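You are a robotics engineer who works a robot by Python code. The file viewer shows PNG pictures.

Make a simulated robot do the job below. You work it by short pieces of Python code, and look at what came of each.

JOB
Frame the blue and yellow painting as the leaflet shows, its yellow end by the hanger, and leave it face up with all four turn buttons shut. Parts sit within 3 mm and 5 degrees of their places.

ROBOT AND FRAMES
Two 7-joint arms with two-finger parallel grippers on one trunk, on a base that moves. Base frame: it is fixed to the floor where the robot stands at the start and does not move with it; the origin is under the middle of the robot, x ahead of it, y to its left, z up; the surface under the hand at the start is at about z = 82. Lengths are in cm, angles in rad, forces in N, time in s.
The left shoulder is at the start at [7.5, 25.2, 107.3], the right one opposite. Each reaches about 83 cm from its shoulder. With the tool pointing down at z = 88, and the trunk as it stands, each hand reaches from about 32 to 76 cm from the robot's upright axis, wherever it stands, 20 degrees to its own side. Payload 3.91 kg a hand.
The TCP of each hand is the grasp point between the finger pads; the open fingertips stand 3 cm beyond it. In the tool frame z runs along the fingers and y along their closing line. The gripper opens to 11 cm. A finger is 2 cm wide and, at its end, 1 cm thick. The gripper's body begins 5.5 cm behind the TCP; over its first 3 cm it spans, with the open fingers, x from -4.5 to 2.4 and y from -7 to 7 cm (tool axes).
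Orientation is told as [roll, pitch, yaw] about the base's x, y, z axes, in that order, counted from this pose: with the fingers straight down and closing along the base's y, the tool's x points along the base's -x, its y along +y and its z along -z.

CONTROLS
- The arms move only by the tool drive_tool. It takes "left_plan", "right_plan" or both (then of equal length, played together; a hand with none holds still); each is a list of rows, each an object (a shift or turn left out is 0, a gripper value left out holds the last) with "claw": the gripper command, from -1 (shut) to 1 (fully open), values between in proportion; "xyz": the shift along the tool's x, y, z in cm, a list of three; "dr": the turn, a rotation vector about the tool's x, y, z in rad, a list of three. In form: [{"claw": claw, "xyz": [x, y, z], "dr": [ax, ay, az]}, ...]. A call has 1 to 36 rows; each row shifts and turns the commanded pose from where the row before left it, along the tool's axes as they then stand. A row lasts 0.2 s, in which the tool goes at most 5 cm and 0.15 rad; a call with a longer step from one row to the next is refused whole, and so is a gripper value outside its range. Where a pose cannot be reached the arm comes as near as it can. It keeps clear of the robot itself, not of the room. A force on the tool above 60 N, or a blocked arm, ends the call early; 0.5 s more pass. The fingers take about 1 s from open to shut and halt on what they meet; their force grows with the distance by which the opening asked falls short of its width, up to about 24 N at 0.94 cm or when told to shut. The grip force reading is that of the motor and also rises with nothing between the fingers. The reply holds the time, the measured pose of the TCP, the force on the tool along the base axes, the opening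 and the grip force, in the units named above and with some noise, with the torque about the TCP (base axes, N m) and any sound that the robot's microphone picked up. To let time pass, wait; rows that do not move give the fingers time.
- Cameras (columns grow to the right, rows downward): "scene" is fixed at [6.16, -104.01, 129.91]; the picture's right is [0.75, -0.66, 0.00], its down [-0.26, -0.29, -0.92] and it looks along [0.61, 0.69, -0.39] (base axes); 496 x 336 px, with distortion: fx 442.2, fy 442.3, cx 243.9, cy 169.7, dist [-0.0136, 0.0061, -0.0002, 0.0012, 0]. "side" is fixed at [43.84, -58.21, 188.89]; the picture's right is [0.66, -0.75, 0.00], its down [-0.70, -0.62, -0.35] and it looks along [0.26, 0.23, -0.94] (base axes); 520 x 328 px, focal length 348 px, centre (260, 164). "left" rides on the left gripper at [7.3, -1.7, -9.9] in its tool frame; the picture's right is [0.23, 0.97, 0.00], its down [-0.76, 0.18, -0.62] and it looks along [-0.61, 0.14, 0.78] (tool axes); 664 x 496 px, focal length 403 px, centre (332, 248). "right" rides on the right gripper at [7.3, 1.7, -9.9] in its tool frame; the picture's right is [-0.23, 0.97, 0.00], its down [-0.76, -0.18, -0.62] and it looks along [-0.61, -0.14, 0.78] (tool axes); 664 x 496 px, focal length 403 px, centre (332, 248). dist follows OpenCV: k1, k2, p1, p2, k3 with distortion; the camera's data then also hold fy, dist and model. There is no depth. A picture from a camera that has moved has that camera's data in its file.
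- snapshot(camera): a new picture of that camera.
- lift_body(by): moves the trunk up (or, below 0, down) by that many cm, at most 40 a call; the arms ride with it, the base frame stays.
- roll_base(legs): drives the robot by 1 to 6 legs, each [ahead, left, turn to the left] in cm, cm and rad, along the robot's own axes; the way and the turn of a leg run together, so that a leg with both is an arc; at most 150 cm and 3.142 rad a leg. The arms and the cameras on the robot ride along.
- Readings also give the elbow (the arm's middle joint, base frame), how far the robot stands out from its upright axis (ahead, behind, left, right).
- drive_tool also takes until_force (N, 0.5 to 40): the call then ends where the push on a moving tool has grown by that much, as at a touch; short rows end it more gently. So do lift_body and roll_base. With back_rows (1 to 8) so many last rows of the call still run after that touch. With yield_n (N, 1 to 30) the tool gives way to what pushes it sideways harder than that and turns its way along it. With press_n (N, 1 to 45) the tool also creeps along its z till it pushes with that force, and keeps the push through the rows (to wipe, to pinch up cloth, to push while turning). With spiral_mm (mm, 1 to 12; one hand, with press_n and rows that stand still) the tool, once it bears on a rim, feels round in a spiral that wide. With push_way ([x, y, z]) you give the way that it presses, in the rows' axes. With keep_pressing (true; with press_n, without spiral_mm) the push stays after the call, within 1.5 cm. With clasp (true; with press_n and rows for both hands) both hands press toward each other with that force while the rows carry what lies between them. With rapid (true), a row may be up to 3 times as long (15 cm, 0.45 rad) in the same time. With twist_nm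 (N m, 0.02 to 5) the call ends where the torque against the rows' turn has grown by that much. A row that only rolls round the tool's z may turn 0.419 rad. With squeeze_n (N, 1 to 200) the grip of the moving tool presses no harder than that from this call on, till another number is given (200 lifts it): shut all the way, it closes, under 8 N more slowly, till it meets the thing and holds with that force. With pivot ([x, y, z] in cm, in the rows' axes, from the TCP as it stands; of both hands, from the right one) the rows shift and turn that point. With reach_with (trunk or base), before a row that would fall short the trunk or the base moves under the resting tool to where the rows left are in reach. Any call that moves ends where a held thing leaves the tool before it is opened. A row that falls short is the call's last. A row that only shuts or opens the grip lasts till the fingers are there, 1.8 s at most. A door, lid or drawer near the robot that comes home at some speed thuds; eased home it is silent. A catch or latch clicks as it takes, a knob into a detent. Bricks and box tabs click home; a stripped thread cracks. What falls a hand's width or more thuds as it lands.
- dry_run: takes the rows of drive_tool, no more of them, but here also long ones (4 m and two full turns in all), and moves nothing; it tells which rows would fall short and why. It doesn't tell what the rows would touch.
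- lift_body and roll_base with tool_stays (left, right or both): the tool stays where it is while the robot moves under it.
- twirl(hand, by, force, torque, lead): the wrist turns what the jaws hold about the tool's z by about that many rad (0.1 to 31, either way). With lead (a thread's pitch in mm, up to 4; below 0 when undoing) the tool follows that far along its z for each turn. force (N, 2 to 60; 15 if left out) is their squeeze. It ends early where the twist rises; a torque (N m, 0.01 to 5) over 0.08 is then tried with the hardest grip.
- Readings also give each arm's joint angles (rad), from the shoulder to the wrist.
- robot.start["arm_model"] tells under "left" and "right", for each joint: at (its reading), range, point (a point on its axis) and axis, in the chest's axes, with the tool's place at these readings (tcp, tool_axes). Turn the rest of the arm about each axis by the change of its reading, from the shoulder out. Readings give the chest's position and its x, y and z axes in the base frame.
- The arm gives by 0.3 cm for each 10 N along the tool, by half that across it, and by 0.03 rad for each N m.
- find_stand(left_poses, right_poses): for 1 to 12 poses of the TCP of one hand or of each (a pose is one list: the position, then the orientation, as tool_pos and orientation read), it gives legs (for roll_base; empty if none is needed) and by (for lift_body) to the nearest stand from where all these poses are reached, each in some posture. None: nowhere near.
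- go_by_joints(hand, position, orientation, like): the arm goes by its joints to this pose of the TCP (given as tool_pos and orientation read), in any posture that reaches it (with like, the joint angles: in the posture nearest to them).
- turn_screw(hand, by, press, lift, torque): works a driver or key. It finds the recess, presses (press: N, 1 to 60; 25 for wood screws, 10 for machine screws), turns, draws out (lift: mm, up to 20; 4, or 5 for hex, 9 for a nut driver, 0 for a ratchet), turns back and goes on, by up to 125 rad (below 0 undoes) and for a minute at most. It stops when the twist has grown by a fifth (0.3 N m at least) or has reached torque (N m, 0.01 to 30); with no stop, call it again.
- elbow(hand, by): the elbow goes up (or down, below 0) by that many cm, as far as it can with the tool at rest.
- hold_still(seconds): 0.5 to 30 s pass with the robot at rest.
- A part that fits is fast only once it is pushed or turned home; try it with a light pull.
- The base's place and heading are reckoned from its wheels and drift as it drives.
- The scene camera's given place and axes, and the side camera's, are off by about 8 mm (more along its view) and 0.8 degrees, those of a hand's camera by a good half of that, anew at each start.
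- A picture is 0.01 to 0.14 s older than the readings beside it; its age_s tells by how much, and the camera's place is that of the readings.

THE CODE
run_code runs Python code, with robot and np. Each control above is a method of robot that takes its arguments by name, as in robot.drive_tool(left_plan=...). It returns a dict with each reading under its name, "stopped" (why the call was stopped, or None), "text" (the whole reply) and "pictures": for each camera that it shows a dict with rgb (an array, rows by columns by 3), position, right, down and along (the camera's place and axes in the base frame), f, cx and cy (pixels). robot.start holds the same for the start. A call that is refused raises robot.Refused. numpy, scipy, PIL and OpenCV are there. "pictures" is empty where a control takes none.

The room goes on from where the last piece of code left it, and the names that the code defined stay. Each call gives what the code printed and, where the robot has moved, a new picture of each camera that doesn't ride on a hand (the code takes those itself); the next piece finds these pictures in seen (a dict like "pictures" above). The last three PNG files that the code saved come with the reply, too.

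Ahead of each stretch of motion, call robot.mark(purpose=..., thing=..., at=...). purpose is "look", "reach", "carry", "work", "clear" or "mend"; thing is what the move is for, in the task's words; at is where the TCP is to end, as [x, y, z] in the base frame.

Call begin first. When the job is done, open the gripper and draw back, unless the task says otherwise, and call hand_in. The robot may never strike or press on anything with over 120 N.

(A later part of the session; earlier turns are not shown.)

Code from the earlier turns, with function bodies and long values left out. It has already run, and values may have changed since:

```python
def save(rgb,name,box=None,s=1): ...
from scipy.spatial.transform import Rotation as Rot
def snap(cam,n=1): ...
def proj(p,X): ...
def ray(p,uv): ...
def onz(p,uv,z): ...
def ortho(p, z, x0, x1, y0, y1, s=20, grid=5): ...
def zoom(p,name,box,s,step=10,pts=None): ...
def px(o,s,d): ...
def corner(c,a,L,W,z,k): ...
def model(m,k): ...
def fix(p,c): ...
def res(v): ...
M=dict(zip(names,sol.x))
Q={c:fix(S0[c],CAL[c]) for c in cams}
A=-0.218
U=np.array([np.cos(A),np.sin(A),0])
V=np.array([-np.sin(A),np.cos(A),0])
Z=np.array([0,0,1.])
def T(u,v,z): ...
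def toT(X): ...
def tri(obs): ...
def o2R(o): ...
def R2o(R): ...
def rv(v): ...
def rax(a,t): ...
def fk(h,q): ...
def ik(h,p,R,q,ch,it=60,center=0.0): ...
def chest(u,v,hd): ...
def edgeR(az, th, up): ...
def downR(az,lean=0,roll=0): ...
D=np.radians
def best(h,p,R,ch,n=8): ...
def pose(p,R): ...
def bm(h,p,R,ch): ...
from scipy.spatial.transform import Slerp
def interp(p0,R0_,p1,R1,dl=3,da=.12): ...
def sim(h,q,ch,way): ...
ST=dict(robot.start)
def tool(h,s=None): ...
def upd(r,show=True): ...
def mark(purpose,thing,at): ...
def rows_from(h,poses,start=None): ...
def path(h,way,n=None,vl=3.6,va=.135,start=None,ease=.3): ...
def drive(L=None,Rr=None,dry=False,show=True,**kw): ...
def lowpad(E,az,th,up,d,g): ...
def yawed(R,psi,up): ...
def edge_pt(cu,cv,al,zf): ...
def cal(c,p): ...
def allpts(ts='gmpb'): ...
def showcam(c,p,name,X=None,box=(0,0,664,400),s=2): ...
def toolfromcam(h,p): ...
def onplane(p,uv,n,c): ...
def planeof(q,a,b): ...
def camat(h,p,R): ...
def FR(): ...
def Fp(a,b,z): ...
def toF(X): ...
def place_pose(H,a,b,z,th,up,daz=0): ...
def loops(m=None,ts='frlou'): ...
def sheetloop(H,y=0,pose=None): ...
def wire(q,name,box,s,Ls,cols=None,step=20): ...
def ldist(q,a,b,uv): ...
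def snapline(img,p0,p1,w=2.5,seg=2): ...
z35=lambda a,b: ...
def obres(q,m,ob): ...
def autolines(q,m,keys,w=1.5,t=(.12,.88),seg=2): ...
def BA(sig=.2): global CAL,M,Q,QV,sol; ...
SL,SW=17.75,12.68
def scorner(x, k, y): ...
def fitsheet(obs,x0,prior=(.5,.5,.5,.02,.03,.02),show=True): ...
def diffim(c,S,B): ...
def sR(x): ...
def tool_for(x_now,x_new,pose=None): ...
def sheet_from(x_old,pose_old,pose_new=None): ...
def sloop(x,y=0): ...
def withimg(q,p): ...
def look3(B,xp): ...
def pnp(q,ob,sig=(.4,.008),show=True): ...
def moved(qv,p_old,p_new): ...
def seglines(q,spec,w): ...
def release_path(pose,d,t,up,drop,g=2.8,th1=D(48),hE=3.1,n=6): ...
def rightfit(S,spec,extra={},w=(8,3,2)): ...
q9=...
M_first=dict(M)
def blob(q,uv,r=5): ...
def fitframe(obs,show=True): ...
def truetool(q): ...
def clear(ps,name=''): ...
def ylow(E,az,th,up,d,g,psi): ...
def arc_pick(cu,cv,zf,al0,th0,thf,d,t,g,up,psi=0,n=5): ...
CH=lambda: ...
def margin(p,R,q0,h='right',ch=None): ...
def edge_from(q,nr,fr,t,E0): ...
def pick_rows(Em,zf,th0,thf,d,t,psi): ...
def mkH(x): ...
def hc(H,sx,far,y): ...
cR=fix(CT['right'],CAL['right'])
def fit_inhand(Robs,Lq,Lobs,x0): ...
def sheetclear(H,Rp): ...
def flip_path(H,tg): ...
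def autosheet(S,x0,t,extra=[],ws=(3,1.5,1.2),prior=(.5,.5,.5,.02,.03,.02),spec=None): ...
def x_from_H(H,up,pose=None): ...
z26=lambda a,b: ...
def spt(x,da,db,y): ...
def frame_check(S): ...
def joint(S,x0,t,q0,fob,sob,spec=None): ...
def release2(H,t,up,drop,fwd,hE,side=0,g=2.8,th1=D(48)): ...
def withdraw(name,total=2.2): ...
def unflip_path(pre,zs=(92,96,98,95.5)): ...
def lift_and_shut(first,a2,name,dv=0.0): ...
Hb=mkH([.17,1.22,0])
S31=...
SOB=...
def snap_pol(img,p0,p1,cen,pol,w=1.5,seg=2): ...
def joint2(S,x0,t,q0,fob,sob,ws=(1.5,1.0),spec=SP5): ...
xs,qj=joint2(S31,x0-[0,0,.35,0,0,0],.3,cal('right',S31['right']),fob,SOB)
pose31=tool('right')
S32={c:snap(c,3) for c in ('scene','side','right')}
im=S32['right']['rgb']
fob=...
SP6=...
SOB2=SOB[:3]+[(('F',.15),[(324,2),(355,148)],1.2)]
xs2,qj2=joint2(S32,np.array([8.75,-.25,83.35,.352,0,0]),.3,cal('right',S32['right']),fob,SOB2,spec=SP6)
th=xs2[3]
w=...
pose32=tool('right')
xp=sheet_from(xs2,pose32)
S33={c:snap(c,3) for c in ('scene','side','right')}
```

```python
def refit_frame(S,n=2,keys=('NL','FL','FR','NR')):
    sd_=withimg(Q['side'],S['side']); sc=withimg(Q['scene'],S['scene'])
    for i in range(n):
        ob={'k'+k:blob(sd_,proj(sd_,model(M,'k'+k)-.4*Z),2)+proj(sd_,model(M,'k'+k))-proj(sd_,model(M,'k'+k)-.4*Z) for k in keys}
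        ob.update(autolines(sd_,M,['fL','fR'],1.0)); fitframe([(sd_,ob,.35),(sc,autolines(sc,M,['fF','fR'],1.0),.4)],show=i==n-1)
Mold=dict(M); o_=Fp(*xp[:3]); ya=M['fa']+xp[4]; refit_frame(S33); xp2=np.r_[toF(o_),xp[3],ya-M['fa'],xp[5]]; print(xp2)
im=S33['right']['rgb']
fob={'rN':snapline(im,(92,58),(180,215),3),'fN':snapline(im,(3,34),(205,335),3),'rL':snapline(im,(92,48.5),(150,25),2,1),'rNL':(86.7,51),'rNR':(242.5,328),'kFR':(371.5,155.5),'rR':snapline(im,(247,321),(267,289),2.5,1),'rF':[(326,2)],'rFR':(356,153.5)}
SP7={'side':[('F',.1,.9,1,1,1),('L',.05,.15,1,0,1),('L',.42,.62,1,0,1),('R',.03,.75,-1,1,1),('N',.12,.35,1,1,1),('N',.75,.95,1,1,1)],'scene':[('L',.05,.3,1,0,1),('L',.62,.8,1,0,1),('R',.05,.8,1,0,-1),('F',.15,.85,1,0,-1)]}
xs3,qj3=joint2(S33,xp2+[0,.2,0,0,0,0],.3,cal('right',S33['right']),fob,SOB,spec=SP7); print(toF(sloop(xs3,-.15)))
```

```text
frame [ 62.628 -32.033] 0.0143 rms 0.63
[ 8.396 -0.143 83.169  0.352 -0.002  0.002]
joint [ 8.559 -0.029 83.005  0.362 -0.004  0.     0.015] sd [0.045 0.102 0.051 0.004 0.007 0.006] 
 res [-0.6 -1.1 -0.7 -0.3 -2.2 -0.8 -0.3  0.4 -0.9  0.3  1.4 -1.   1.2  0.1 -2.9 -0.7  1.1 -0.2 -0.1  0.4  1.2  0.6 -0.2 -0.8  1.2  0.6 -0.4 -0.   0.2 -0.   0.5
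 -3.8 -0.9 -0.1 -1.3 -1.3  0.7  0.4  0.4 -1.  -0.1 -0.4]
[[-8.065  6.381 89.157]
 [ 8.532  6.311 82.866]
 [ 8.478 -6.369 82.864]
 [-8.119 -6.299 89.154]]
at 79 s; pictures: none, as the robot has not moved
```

```python
Rp=release2(Hb,.3,1,0.0,.43,3.2,-.03)
r=drive(Rr=Rp+[(Rp[-1][0]-2.5*U,Rp[-1][1])],dry=True)
if 'every' in r['text']:
    mark('carry','backing',Rp[-1][0])
    r=drive(Rr=Rp,until_force=8); print(toT(Rp[-1][0]))
    S34={c:snap(c,3) for c in ('scene','side','right')}
    frame_check(S34)
    p,R=tool('right'); print('finger lowest (reported)',min((p+R@[x,y,3])[2] for x in(-1,1) for y in(-1.4,-2.4)))
    wire(cal('right',S34['right']),'a.png',(100,0,560,340),3,loops(ts='fr'))
    zoom(S34['side'],'b.png',(190,180,305,290),10)
    zoom(S34['scene'],'c.png',(135,185,305,290),8)
```

```text
every row is in reach
t 81.0 stopped: None
  left T [67.82  3.83 94.13] o [-0.008, -0.351, -0.745] F [0.5, 0.2, -0.7] M [-0.01, 0.03, 0.0] gap 0.01 grip 19.0 q [ 2.22 -0.14 -1.55  1.25 -1.73  1.35 -2.33]
  right T [ 54.37 -32.36  88.44] o [0.736, -0.016, -1.768] F [-0.2, 0.4, -0.5] M [-0.02, 0.01, -0.01] gap 2.79 grip 0.2 q [-0.65  1.02  1.16  2.35  1.1  -0.95  1.96]
[ 54.392 -32.556  88.3  ]
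side {'fF': array([-0.2,  1. ]), 'fL': array([0.01, 0.01]), 'fR': array([-0.08,  0.12])}
scene {'fF': array([-0.19, -0.39]), 'fR': array([-0.18,  0.02]), 'rR': array([-0.48, -0.08])}
bumpers [array([-0.33,  0.33]), array([-0.11,  0.13]), array([0.12, 0.02]), array([0.04, 0.4 ])]
finger lowest (reported) 84.58982336104263
at 81 s; pictures: scene, side, a.png, b.png, c.png
```

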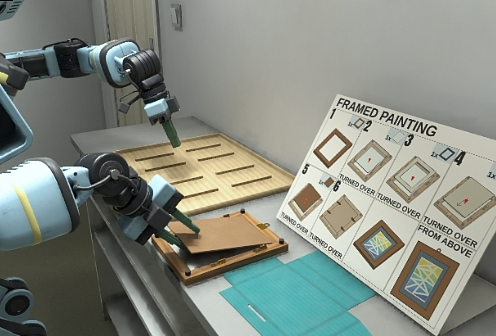

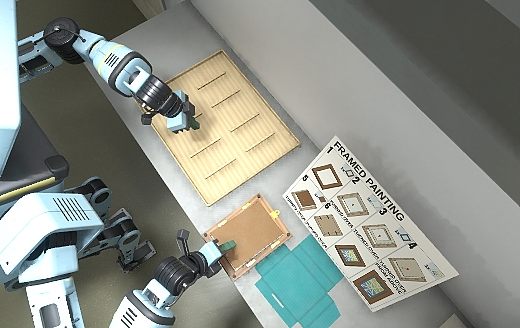

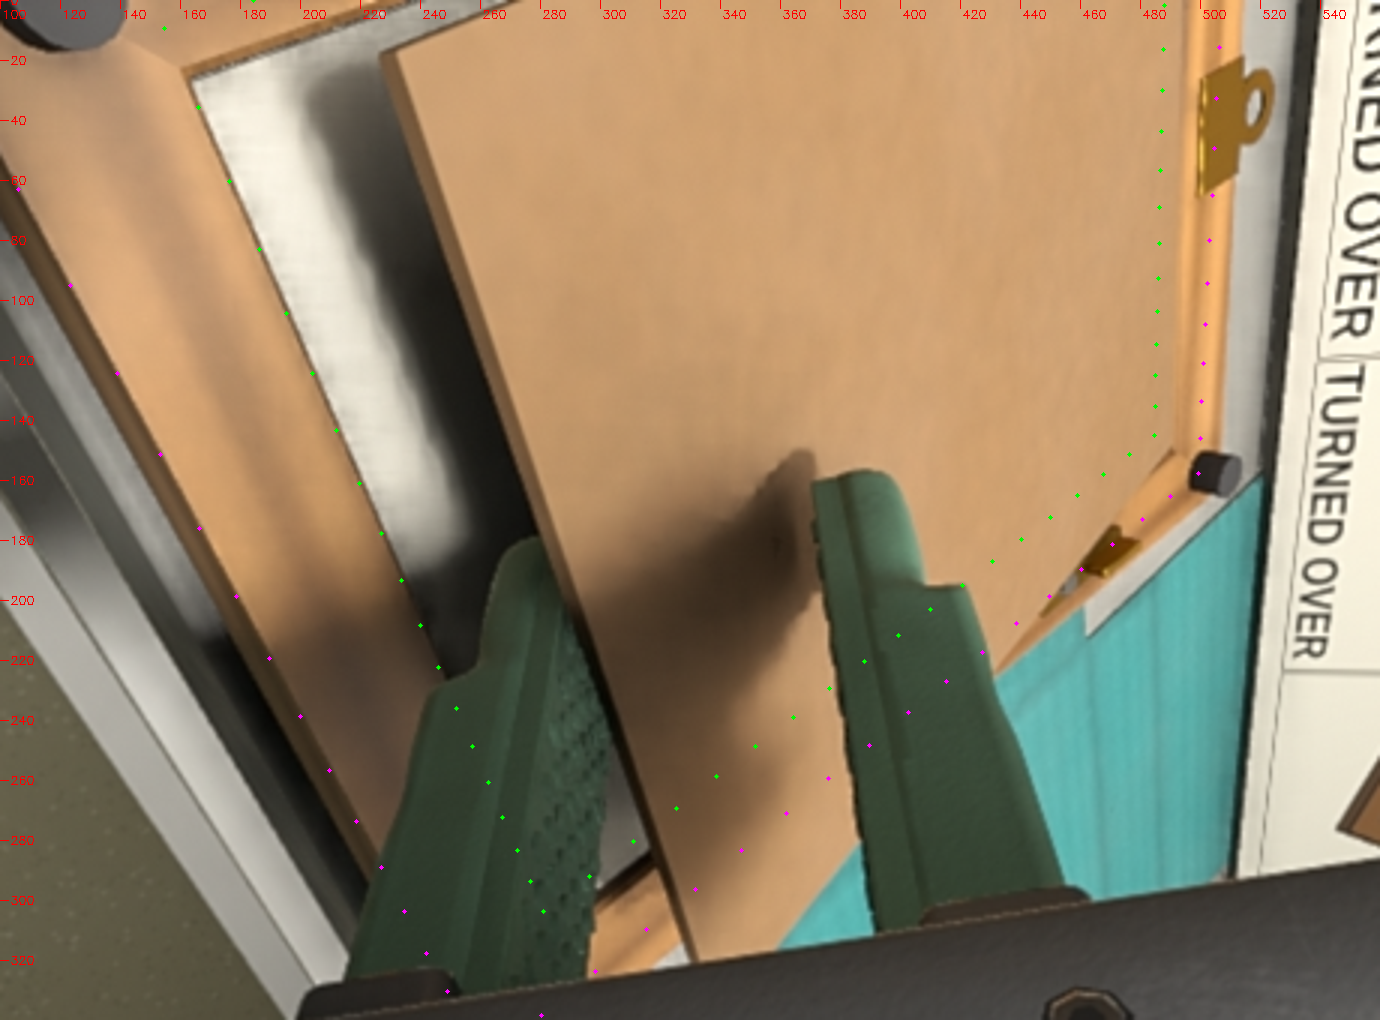

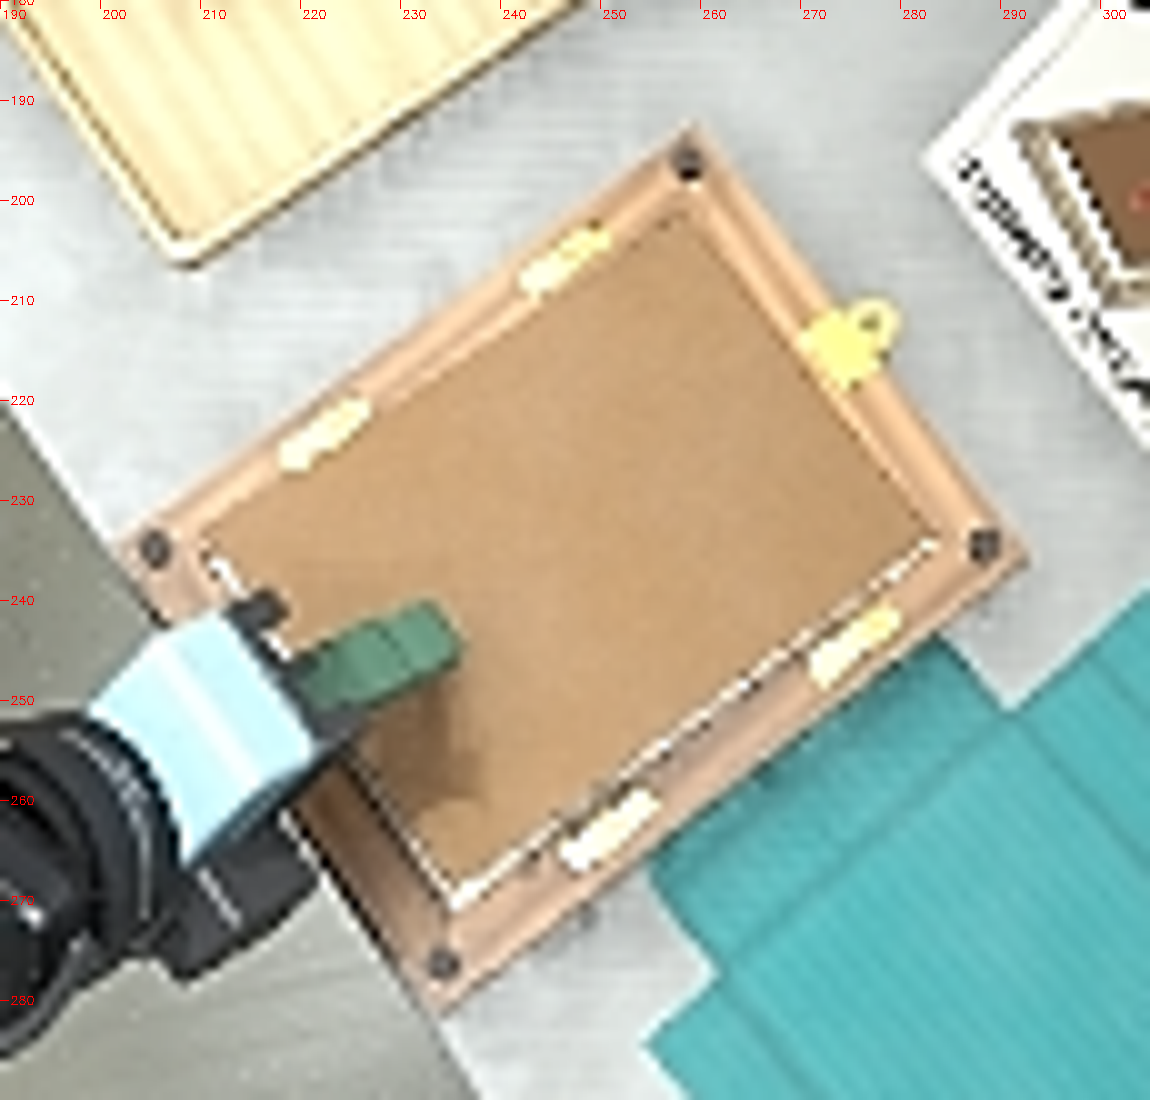

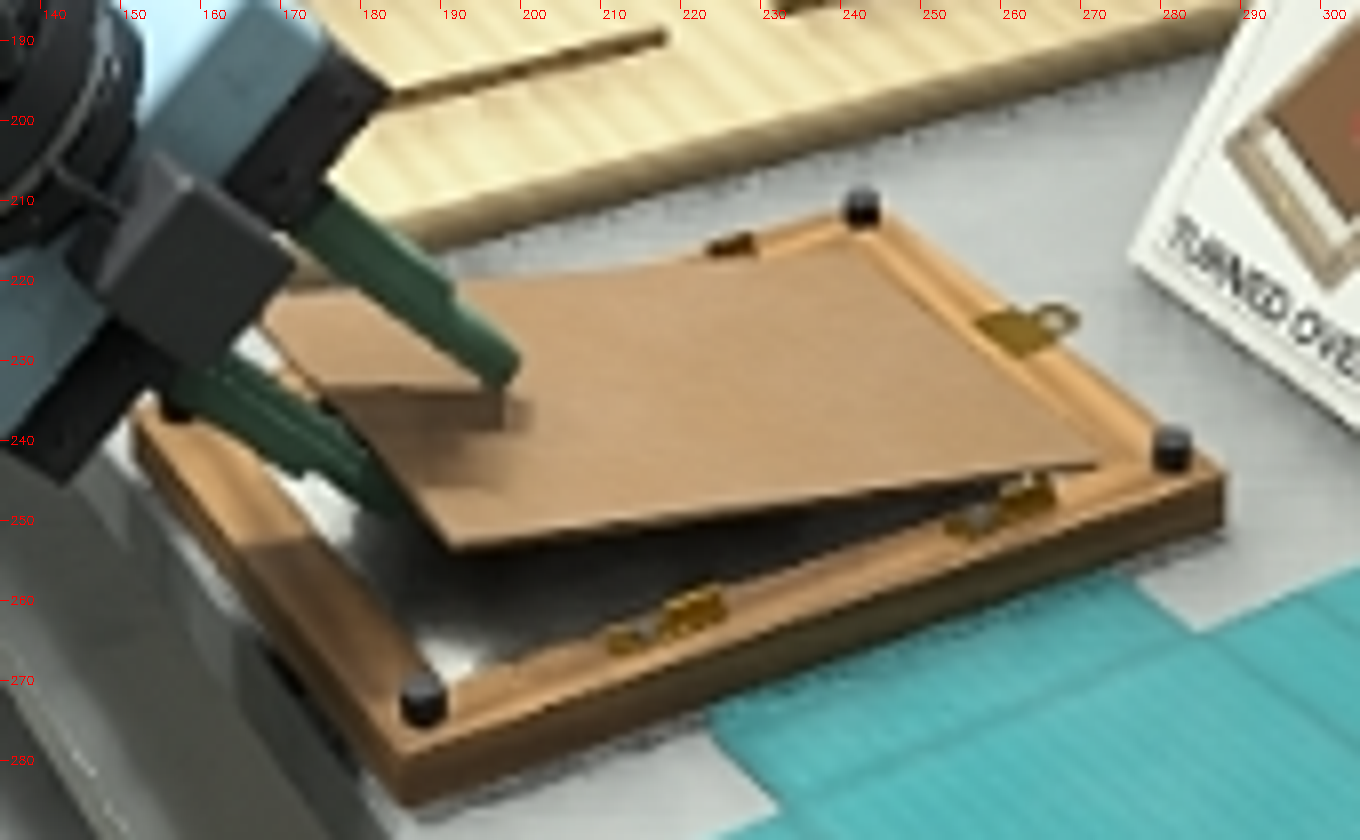

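```python
im=S34['right']['rgb']; z3=lambda a,b:(100+a/3,b/3)
fob={'rN':snapline(im,z3(200,100),z3(400,565),2.5),'fN':snapline(im,z3(5,155),z3(370,850),2.5),'rL':snapline(im,z3(195,62),z3(380,3),1.5,1),'rNL':z3(184,67),'kFR':z3(1229,474),'rR':snapline(im,z3(602,905),z3(648,870),2.5,1),'rFR':z3(1175,452)}
sob=[((-SL,SW/2,-.15),z3(380,57),1.2),((-SL,SW/2,.15),z3(397,53),1.2),(('N',.15),snapline(im,z3(625,720),z3(700,950),2,1),1.2),(('R',.15),snapline(im,z3(783,945),z3(855,850),2,1),1),(('L',.15),[z3(530,0)],1.5),((0,-SW/2,.15),z3(1174,447),1.2)]
SP8={'side':[('F',.1,.9,1,0,1),('L',.03,.12,1,0,1),('L',.42,.62,1,0,1),('R',.03,.9,-1,1,1)],'scene':[('L',.05,.18,1,0,1),('L',.4,.65,1,0,1),('R',.05,.8,1,0,-1),('F',.15,.85,1,0,1)]}
xs4,qj4=joint2(S34,np.array([8.88,.05,83.08,D(10.5),0,0]),.3,cal('right',S34['right']),fob,sob,spec=SP8); print(toF(sloop(xs4,-.15)))
pt,Rt=truetool(qj4); print('finger lowest',min((pt+Rt@[x,y,3])[2] for x in(-1,1) for y in(-1.4,-2.4)))
```

```text
joint [ 9.02  -0.01  83.063  0.183 -0.    -0.004 -0.304] sd [0.042 0.062 0.058 0.004 0.004 0.005] 
 res [-0.9 -1.4  0.6  0.2 -0.5  0.5  0.9  0.   2.4  0.4 -0.1 -0.7 -3.4  0.5 -1.2  0.3  0.9 -0.7  0.5  0.3 -0.7 -0.4 -0.4  0.7  0.1  0.1  0.7  0.6 -0.8 -0.1 -1.
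 -0.3  0.6 -0.1  0.4  0.1  0.1  0.8 -0.3]
[[-8.464  6.334 86.122]
 [ 8.989  6.329 82.888]
 [ 8.995 -6.351 82.943]
 [-8.457 -6.346 86.177]]
finger lowest 84.14308922076214
at 81 s; pictures: none, as the robot has not moved
```

```python
S35=withdraw('backing')
```

```text
t 82.6 stopped: None
  left T [67.81  3.84 94.15] o [-0.008, -0.351, -0.745] F [-0.7, 0.3, 0.3] M [0.0, 0.0, 0.01] gap 0.01 grip 18.8 q [ 2.22 -0.14 -1.55  1.25 -1.73  1.35 -2.33]
  right T [ 52.06 -32.47  88.37] o [0.737, -0.016, -1.768] F [0.4, -0.1, 0.9] M [-0.01, 0.0, 0.0] gap 2.8 grip 0.2 q [-0.67  0.94  1.18  2.4   1.11 -0.96  1.92]
33]]
side {'fF': array([-0.2,  1. ]), 'fL': array([0.01, 0.01]), 'fR': array([0.02, 0.12])}
scene {'fF': array([-0.19, -0.39]), 'fR': array([-0.18,  0.02]), 'rR': array([-0.58, -0.48])}
bumpers [array([-0.34,  0.26]), array([-0.09,  0.15]), array([0.12, 0.02]), array([0.03, 0.4 ])]
at 83 s; pictures: scene, side, a.png, b.png, c.png
```

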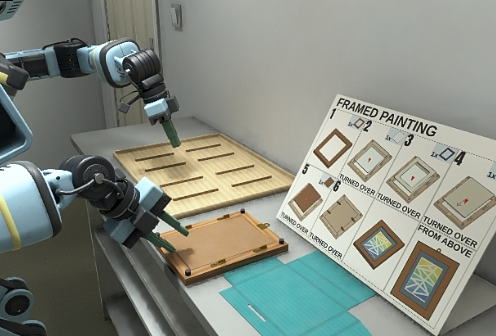

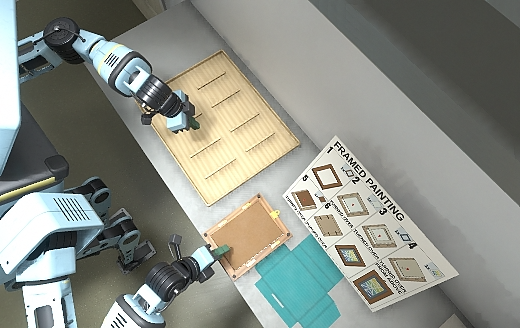

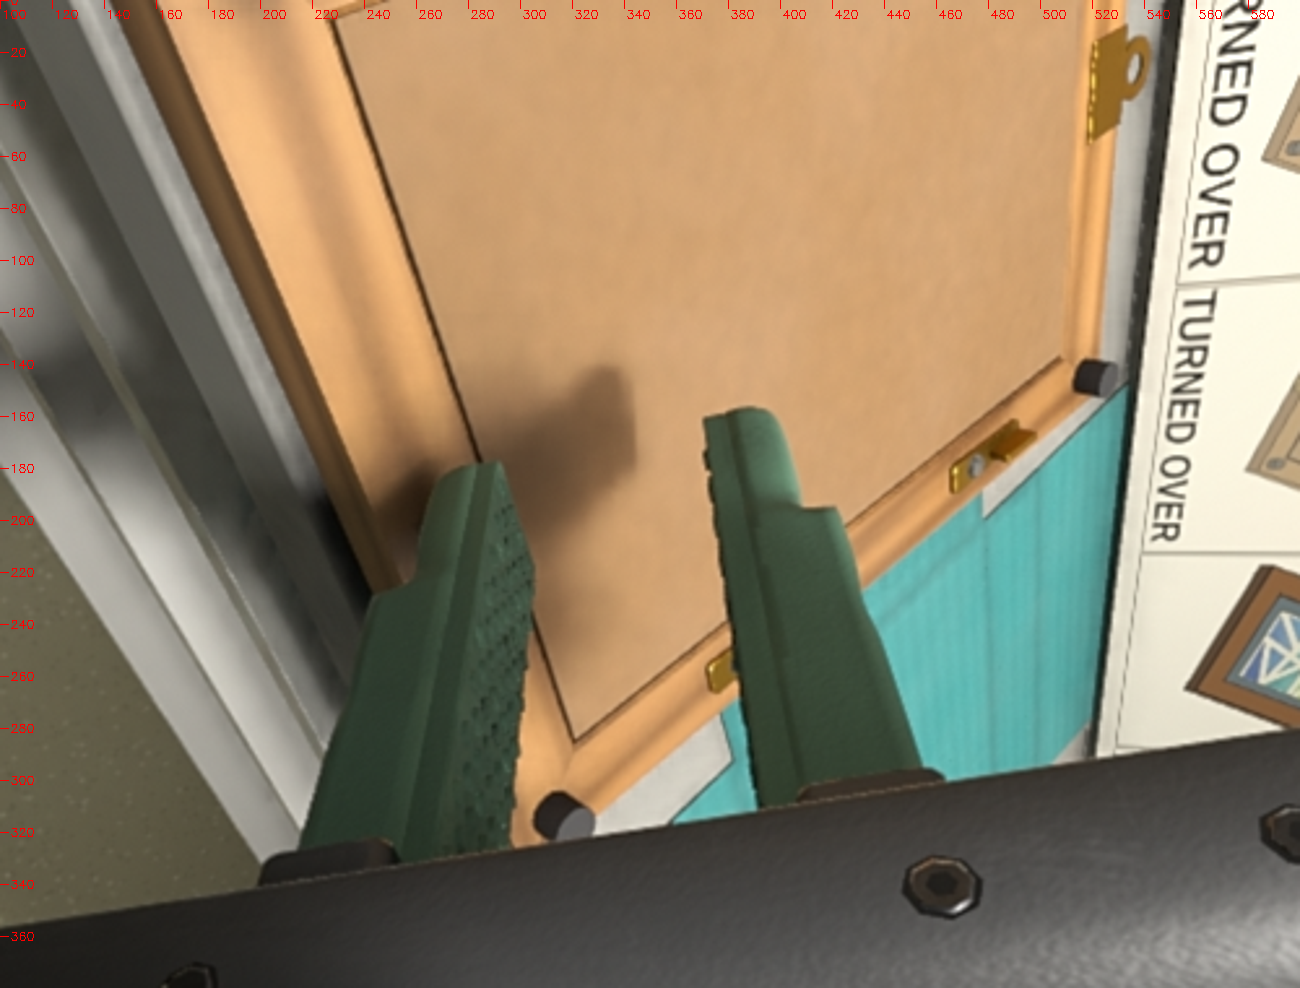

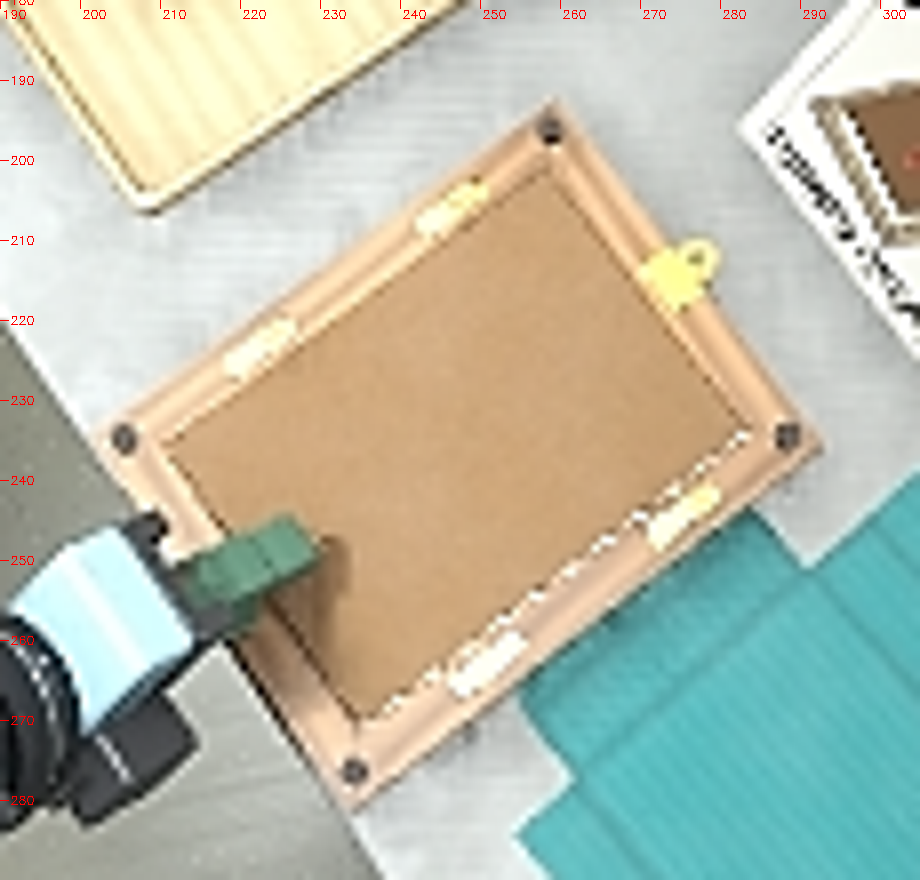

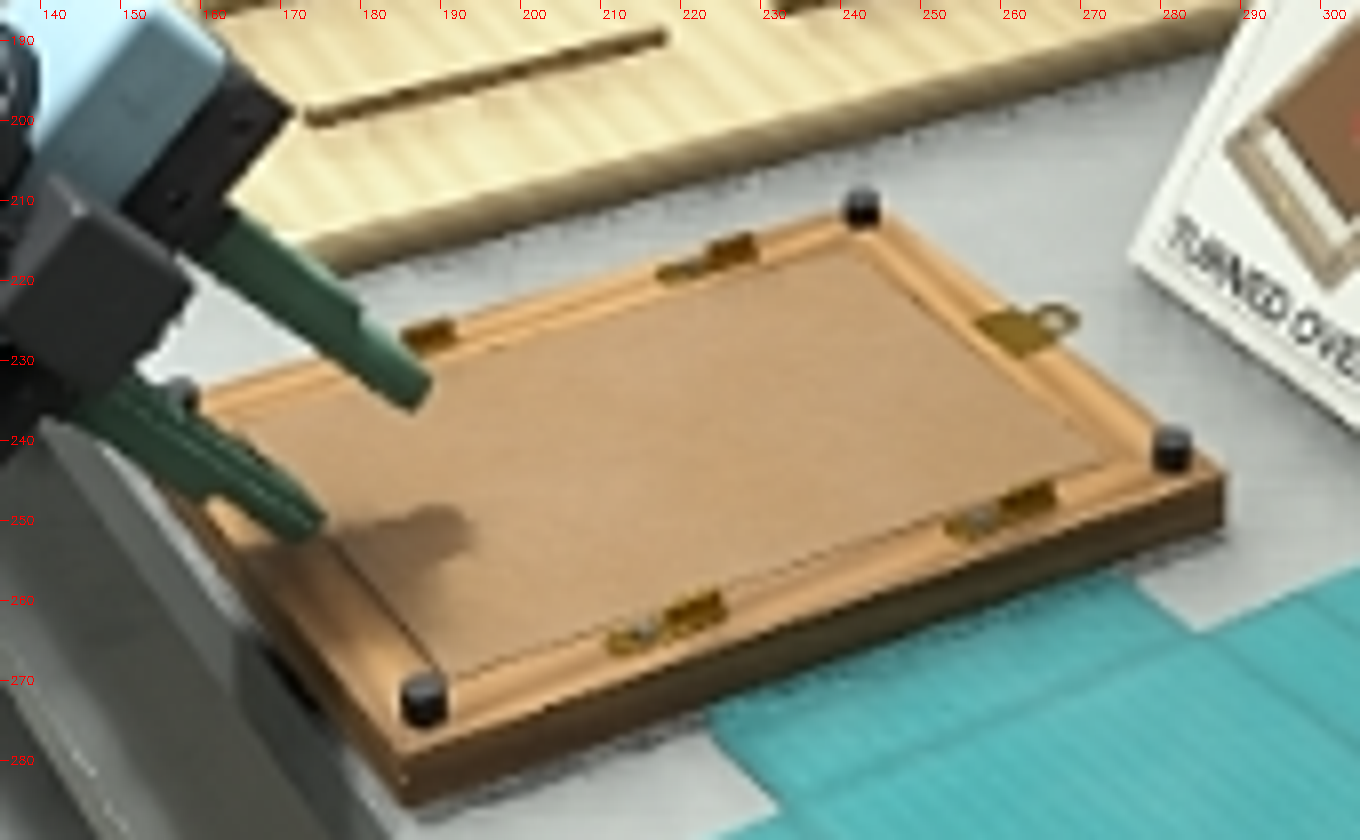

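```python
Mnow=dict(M); M.update(M_first)
q0r,q1r,q6l=QV[3],QV[5],QV[-1]
a0=lambda x,y:(120+x/5,85+y/5); a1=lambda x,y:(170+x/7,60+y/7); b1=lambda x,y:(20+x/6,50+y/6); l6=lambda x,y:(x/4,30+y/4)
BT={'NL':tri([(q0r,a0(961,436)),(q1r,a1(255,200)),(q6l,l6(311,366))]),'FL':tri([(q0r,a0(984,797)),(q1r,a1(477,840)),(q6l,l6(731,540))]),'NR':tri([(q0r,a0(222,455)),(q1r,b1(179,394)),(q6l,l6(228,574))]),'FR':tri([(q1r,b1(488,903)),(q9,(440+252/9,90+957/9))])}
for k,v in BT.items(): print(k,toF(v))
c_,e1,e2=FR()
for nm,uv in[('fin top near',(336,399)),('fin top far',(404,431)),('fin base far',(417,408)),('plate far',(421,399)),('plate tail',(264,342))]: print(nm,toF(onplane(q6l,l6(*uv),e2,e2@c_+7.42)))
for uv in[(200,130),(270,117),(340,357)]: print('plate',toF(onz(q1r,a1(*uv),83.33)))
for uv in[(254,262),(268,259),(295,375),(310,372)]: print('fin top',toF(onz(q1r,a1(*uv),83.85)))
M.update(Mnow)
```

```text
NL [-4.444  7.273 83.468]
FL [ 4.558  7.3   83.498]
NR [-4.467 -7.368 83.564]
FR [ 4.603 -7.437 83.525]
fin top near [-3.843  7.42  84.007]
fin top far [-2.517  7.42  84.1  ]
fin base far [-2.431  7.42  83.481]
plate far [-2.416  7.42  83.247]
plate tail [-5.325  7.42  83.431]
plate [-5.307  6.817 83.33 ]
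plate [-5.316  7.713 83.33 ]
plate [-2.358  7.577 83.33 ]
fin top [-3.825  7.093 83.85 ]
fin top [-3.832  7.277 83.85 ]
fin top [-2.39   7.111 83.85 ]
fin top [-2.396  7.311 83.85 ]
at 83 s; pictures: none, as the robot has not moved
```

```python
PIV={'NL':(-4.48,7.36),'FL':(4.52,7.36),'FR':(4.52,-7.4),'NR':(-4.48,-7.4)}
def bpose(k,ang,ztip,g,off=np.zeros(3)):
    a,b=PIV[k]; return (Fp(a+1.5*np.cos(ang),b+1.5*np.sin(ang),ztip+3)+off,downR(M['fa']-A+ang),g)
w=[]
for k in PIV:
    s=-1 if k[1]=='L' else 1; w+=[bpose(k,0,85.5,1.8),bpose(k,0,83.6,1.8),bpose(k,s*np.pi/2,83.6,0)]
r=drive(Rr=w,dry=True)
sim('right',np.array(ST['right_joint angles']),CH(),[(str(i),x[0],x[1]) for i,x in enumerate(w)])
p,R=tool('right'); tg=bpose('NL',0,85.2,1.8)
Rp=path('right',[(p+2.2*Z+.5*U+.6*V,Slerp([0,1],Rot.from_matrix([R,tg[1]]))(.12).as_matrix(),1.8),(tg[0]+1.5*Z-.5*U-.7*V,Slerp([0,1],Rot.from_matrix([R,tg[1]]))(.9).as_matrix(),1.8),tg]); clear(Rp)
if 'every' in r['text']:
    mark('reach','turn button',tg[0]); r=drive(Rr=Rp); print(toT(tg[0]),R2o(tg[1]))
    S36={c:snap(c,2) for c in ('scene','side','right')}
    def btnloop(k,ang=0,z=83.4):
        a,b=PIV[k]; return np.array([Fp(a+x*np.cos(ang)-y*np.sin(ang),b+x*np.sin(ang)+y*np.cos(ang),z) for x,y in[(-.85,-.45),(2.08,-.45),(2.08,.45),(-.85,.45)]])
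    wire(cal('right',S36['right']),'a.png',(0,0,664,380),2,loops(ts='fr')+[btnloop(k) for k in PIV])
```

```text
every row is in reach
   0 [-0.46  1.74  0.94  1.99  1.63 -1.47  0.63] min 0.14 err 0.0 elbow [ 33. -41. 111.]
   1 [-0.48  1.75  0.9   1.99  1.6  -1.41  0.63] min 0.52 err 0.0 elbow [ 34. -41. 110.]
   2 [-0.29  1.69  0.72  2.02  1.59 -1.43  2.17] min 0.5 err 0.0 elbow [ 31. -41. 110.]
   3 [-0.43  2.07  0.75  1.63  1.83 -1.28  0.47] min 0.5 err 0.0 elbow [ 41. -36. 116.]
   4 [-0.47  2.07  0.73  1.63  1.82 -1.23  0.48] min 0.49 err 0.0 elbow [ 41. -36. 115.]
   5 [-0.36  2.05  0.6   1.67  1.84 -1.19  2.02] min 0.49 err 0.0 elbow [ 40. -36. 116.]
   6 [-0.42  1.96  0.68  1.28  1.88 -1.33  0.03] min 0.53 err 0.0 elbow [ 39. -38. 114.]
   7 [-0.47  1.97  0.67  1.27  1.89 -1.28  0.03] min 0.6 err 0.0 elbow [ 39. -38. 113.]
   8 [-0.42  1.91  0.68  1.39  1.82 -1.3  -1.46] min 0.6 err 0.0 elbow [ 37. -39. 113.]
   9 [-0.03  1.59  0.56  1.65  1.59 -1.55  0.16] min 0.46 err 0.0 elbow [ 29. -42. 108.]
   10 [-0.06  1.6   0.53  1.65  1.59 -1.49  0.16] min 0.52 err 0.0 elbow [ 29. -42. 108.]
   11 [-0.04  1.52  0.57  1.75  1.52 -1.56 -1.35] min 0.45 err 0.0 elbow [ 28. -42. 106.]
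 lowest body z over table 93.4, leaflet gap 18.2
t 85.9 stopped: None
  left T [67.8   3.82 94.14] o [-0.008, -0.351, -0.745] F [0.3, -0.5, -0.2] M [0.0, -0.01, 0.01] gap 0.01 grip 18.8 q [ 2.22 -0.14 -1.55  1.25 -1.73  1.35 -2.33]
  right T [ 59.61 -24.71  88.23] o [0.001, 0.001, -0.208] F [0.4, 0.6, 1.1] M [0.02, 0.0, -0.05] gap 1.8 grip 0.0 q [-0.76  1.72  1.28  1.99  1.6  -1.52  0.63]
[ 59.544 -24.716  88.2  ] [ 0.     0.    -0.204]
at 86 s; pictures: scene, side, a.png
```

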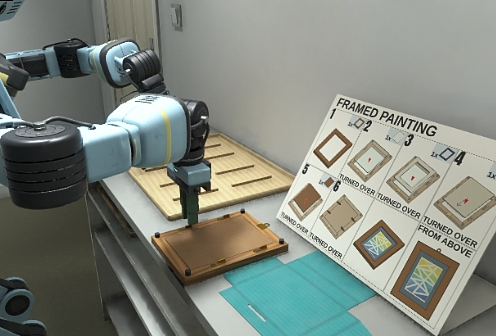

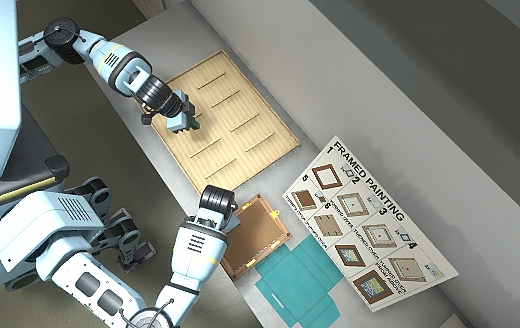

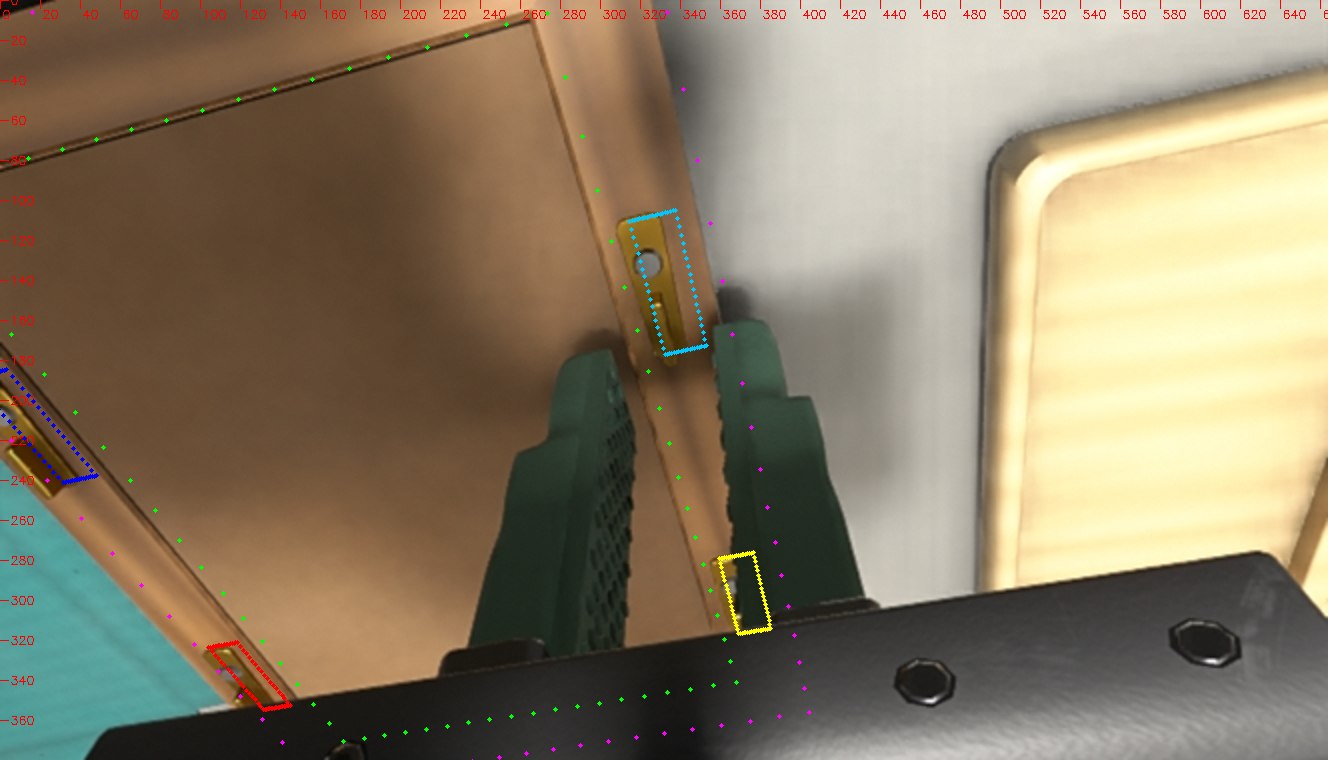

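```python
_model=model
def model(m,k):
    if k[0]=='s':
        a,b=PIV[k[1:]]; return np.array([m['fx']+np.cos(m['fa'])*a-np.sin(m['fa'])*b,m['fy']+np.sin(m['fa'])*a+np.cos(m['fa'])*b,83.5])
    return _model(m,k)
im=S36['right']['rgb']
ob={'sNL':(324,132),'sNR':(2,207.5),'sFR':(114.5,337),'rNL':(265.7,7),'rN':[(3,81)],'rL':[(270,20),(300,125),(350,295)],'fL':snapline(im,(328,10),(355,140)),'rR':[(2,172),(148,348)],'fR':snapline(im,(3,232),(110,348))}
q=pnp(cal('right',S36['right']),ob,sig=(.3,.006)); print({k:obres(q,M,{k:v}).round(1) for k,v in ob.items()})
pt,Rt=truetool(q); print('tip in frame axes',toF(pt+3*Rt[:,2]),'o',R2o(Rt)-[0,0,M['fa']],'true-reported',toT(pt+3*Rt[:,2]-tool('right')[0]-3*tool('right')[1][:,2]))
zoom(S36['right'],'a.png',(280,90,400,200),9)
```

```text
pnp shift [ 0.18  0.23 -0.13] [ 0.008 -0.003 -0.   ] rms 2.99
{'sNL': array([ 1.6, -0.5]), 'sNR': array([-2.4, -0.7]), 'sFR': array([-0.9, -0.1]), 'rNL': array([0.4, 0.2]), 'rN': array([0.7]), 'rL': array([-0.2,  1. ,  0.8]), 'fL': array([-0.1, -2. ]), 'rR': array([-1.8, -3.3]), 'fR': array([4.3, 3.1])}
tip in frame axes [-2.765  7.386 85.188] o [ 0.002  0.011 -0.005] true-reported [ 0.155  0.023 -0.042]
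at 86 s; pictures: a.png
```

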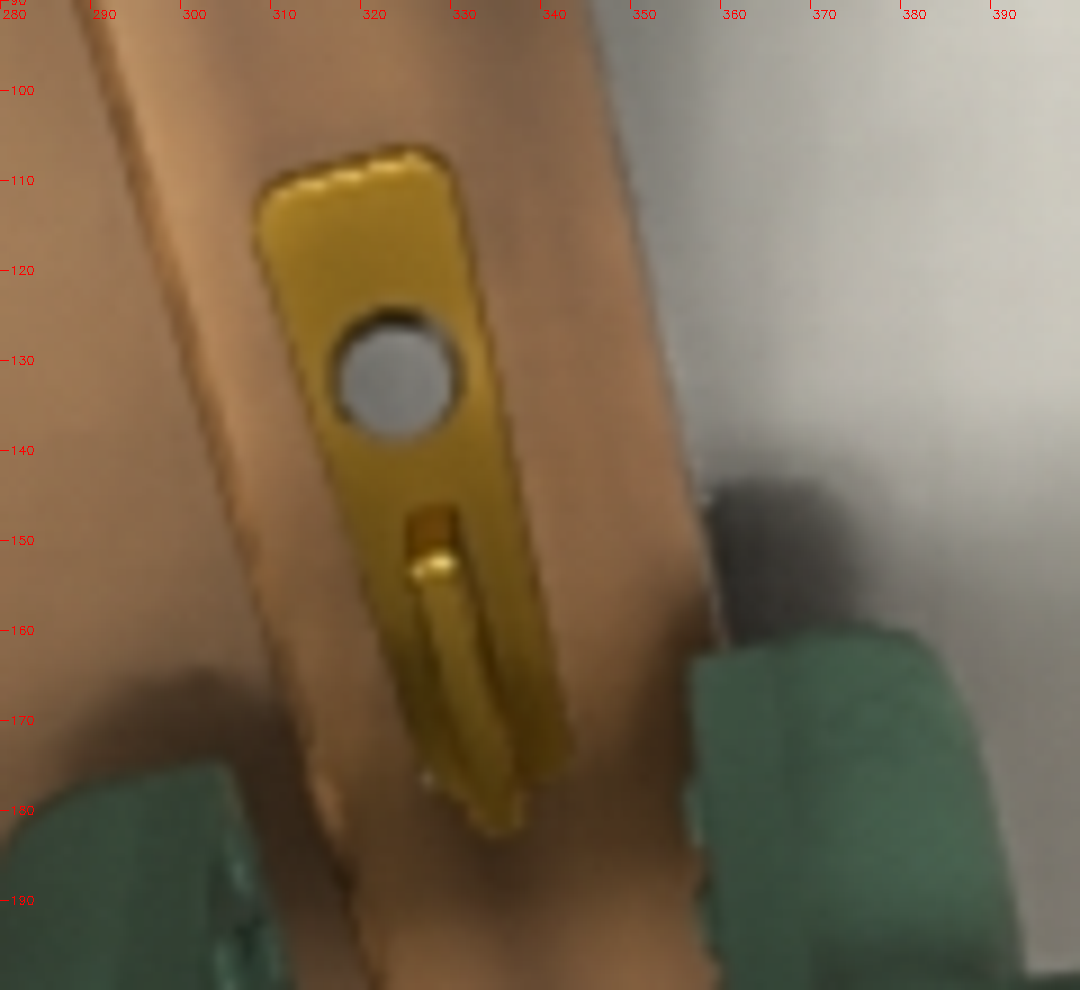

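```python
def in_tool(uv,h): return onplane(cR,uv,np.array([0,0,1.]),3+h)
sv=in_tool((323.8,132.5),1.69); print('screw in tool',sv,'fin end',in_tool((335.5,182),1.2),'plate width',in_tool((330.5,110),1.85)-in_tool((308,115),1.85))
p,R=tool('right'); d=R@np.array([sv[0]-1.5,sv[1],0]); Rd=downR(M['fa']-A)
tgt=(p+3*R[:,2]+d-1.5*Z+3*Z,Rd,1.8)
mark('reach','turn button',tgt[0]); r=drive(Rr=path('right',[tgt],n=4),until_force=4); print(toT(tgt[0]))
S37={c:snap(c,2) for c in ('scene','right')}
zoom(S37['right'],'a.png',(260,90,410,260),7); zoom(S37['scene'],'b.png',(160,200,230,250),14)
```

```text
screw in tool [ 1.678 -0.113  4.69 ] fin end [-0.27  -0.095  4.2  ] plate width [-0.008  0.878  0.   ]
t 87.1 stopped: None
  left T [67.81  3.83 94.14] o [-0.008, -0.351, -0.745] F [0.2, 0.6, -1.2] M [-0.03, -0.03, 0.01] gap 0.01 grip 18.6 q [ 2.22 -0.14 -1.55  1.25 -1.73  1.35 -2.33]
  right T [ 59.62 -24.87  86.81] o [0.005, 0.0, -0.201] F [0.9, -0.4, 0.6] M [-0.05, -0.03, 0.02] gap 1.8 grip 0.0 q [-0.78  1.72  1.25  1.99  1.58 -1.48  0.62]
[ 59.426 -24.826  86.73 ]
at 87 s; pictures: scene, side, a.png, b.png
```

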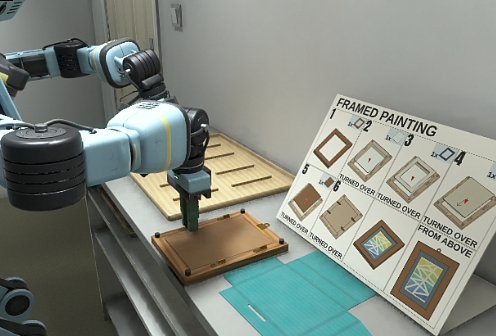

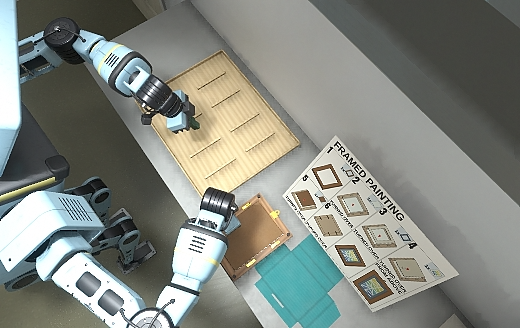

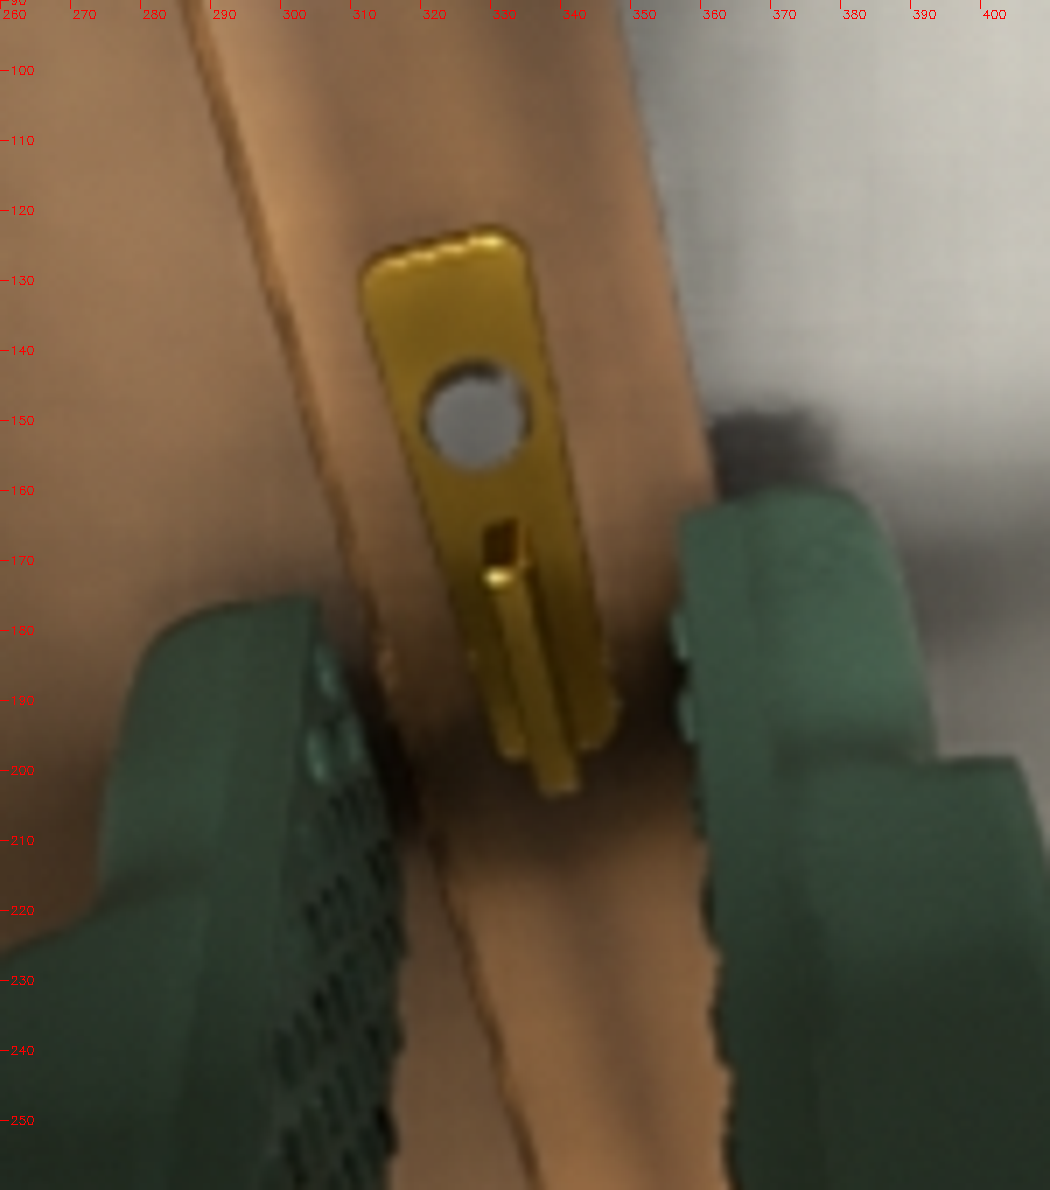

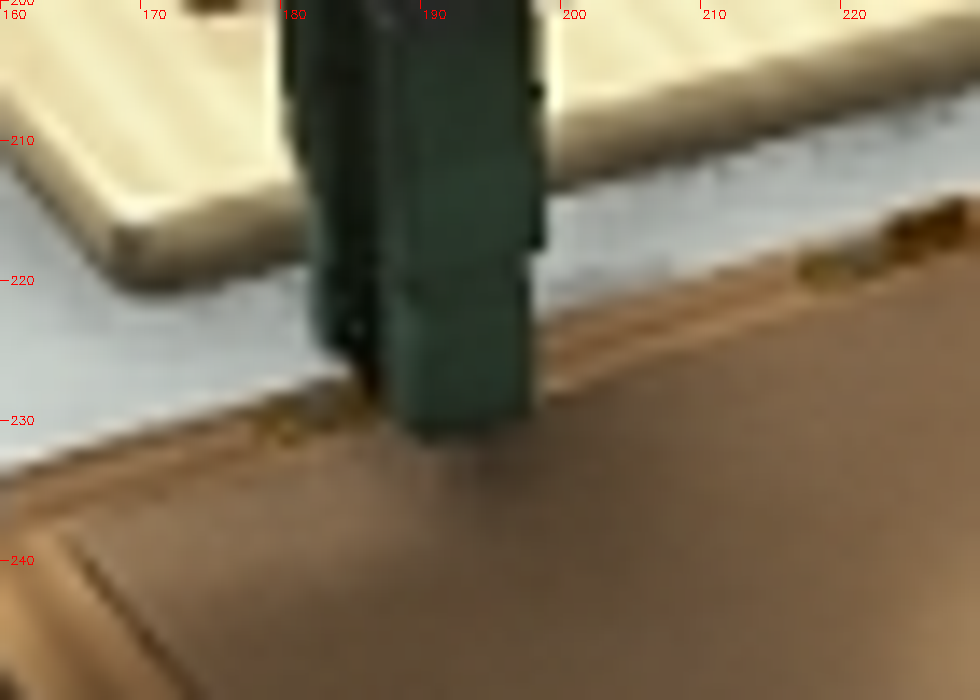

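```python
c_,e1,e2=FR(); p,R=tool('right')
print(toF(onplane(Q['scene'],(193.5,230.9),e2,e2@c_+5.6)),proj(Q['scene'],np.array([p+R@[x,y,3] for x in(1,-1) for y in(-1.7,.9)])))
for h in(.1,.3,.5): print(h,in_tool((328,150),h),in_tool((335,125),h+.15)-in_tool((311.3,130.5),h+.15))
im=S37['right']['rgb']; q=moved(q,S36['right'],S37['right'])
ob=seglines(q,{'fL':(.15,.33)},8); ob.update({'sNL':(328,150),'rL':[(285.5,90),(305,150),(338,259)]})
save(im,'a.png',(0,0,664,380),2)
```

```text
[-2.884  5.6   83.345] [[189.025 230.471]
 [183.806 224.991]
 [197.91  227.904]
 [192.546 222.536]]
0.1 [1.651 0.06  3.1  ] [0.005 0.849 0.   ]
0.3 [1.561 0.037 3.3  ] [0.005 0.862 0.   ]
0.5 [1.471 0.014 3.5  ] [0.005 0.874 0.   ]
at 87 s; pictures: a.png
```

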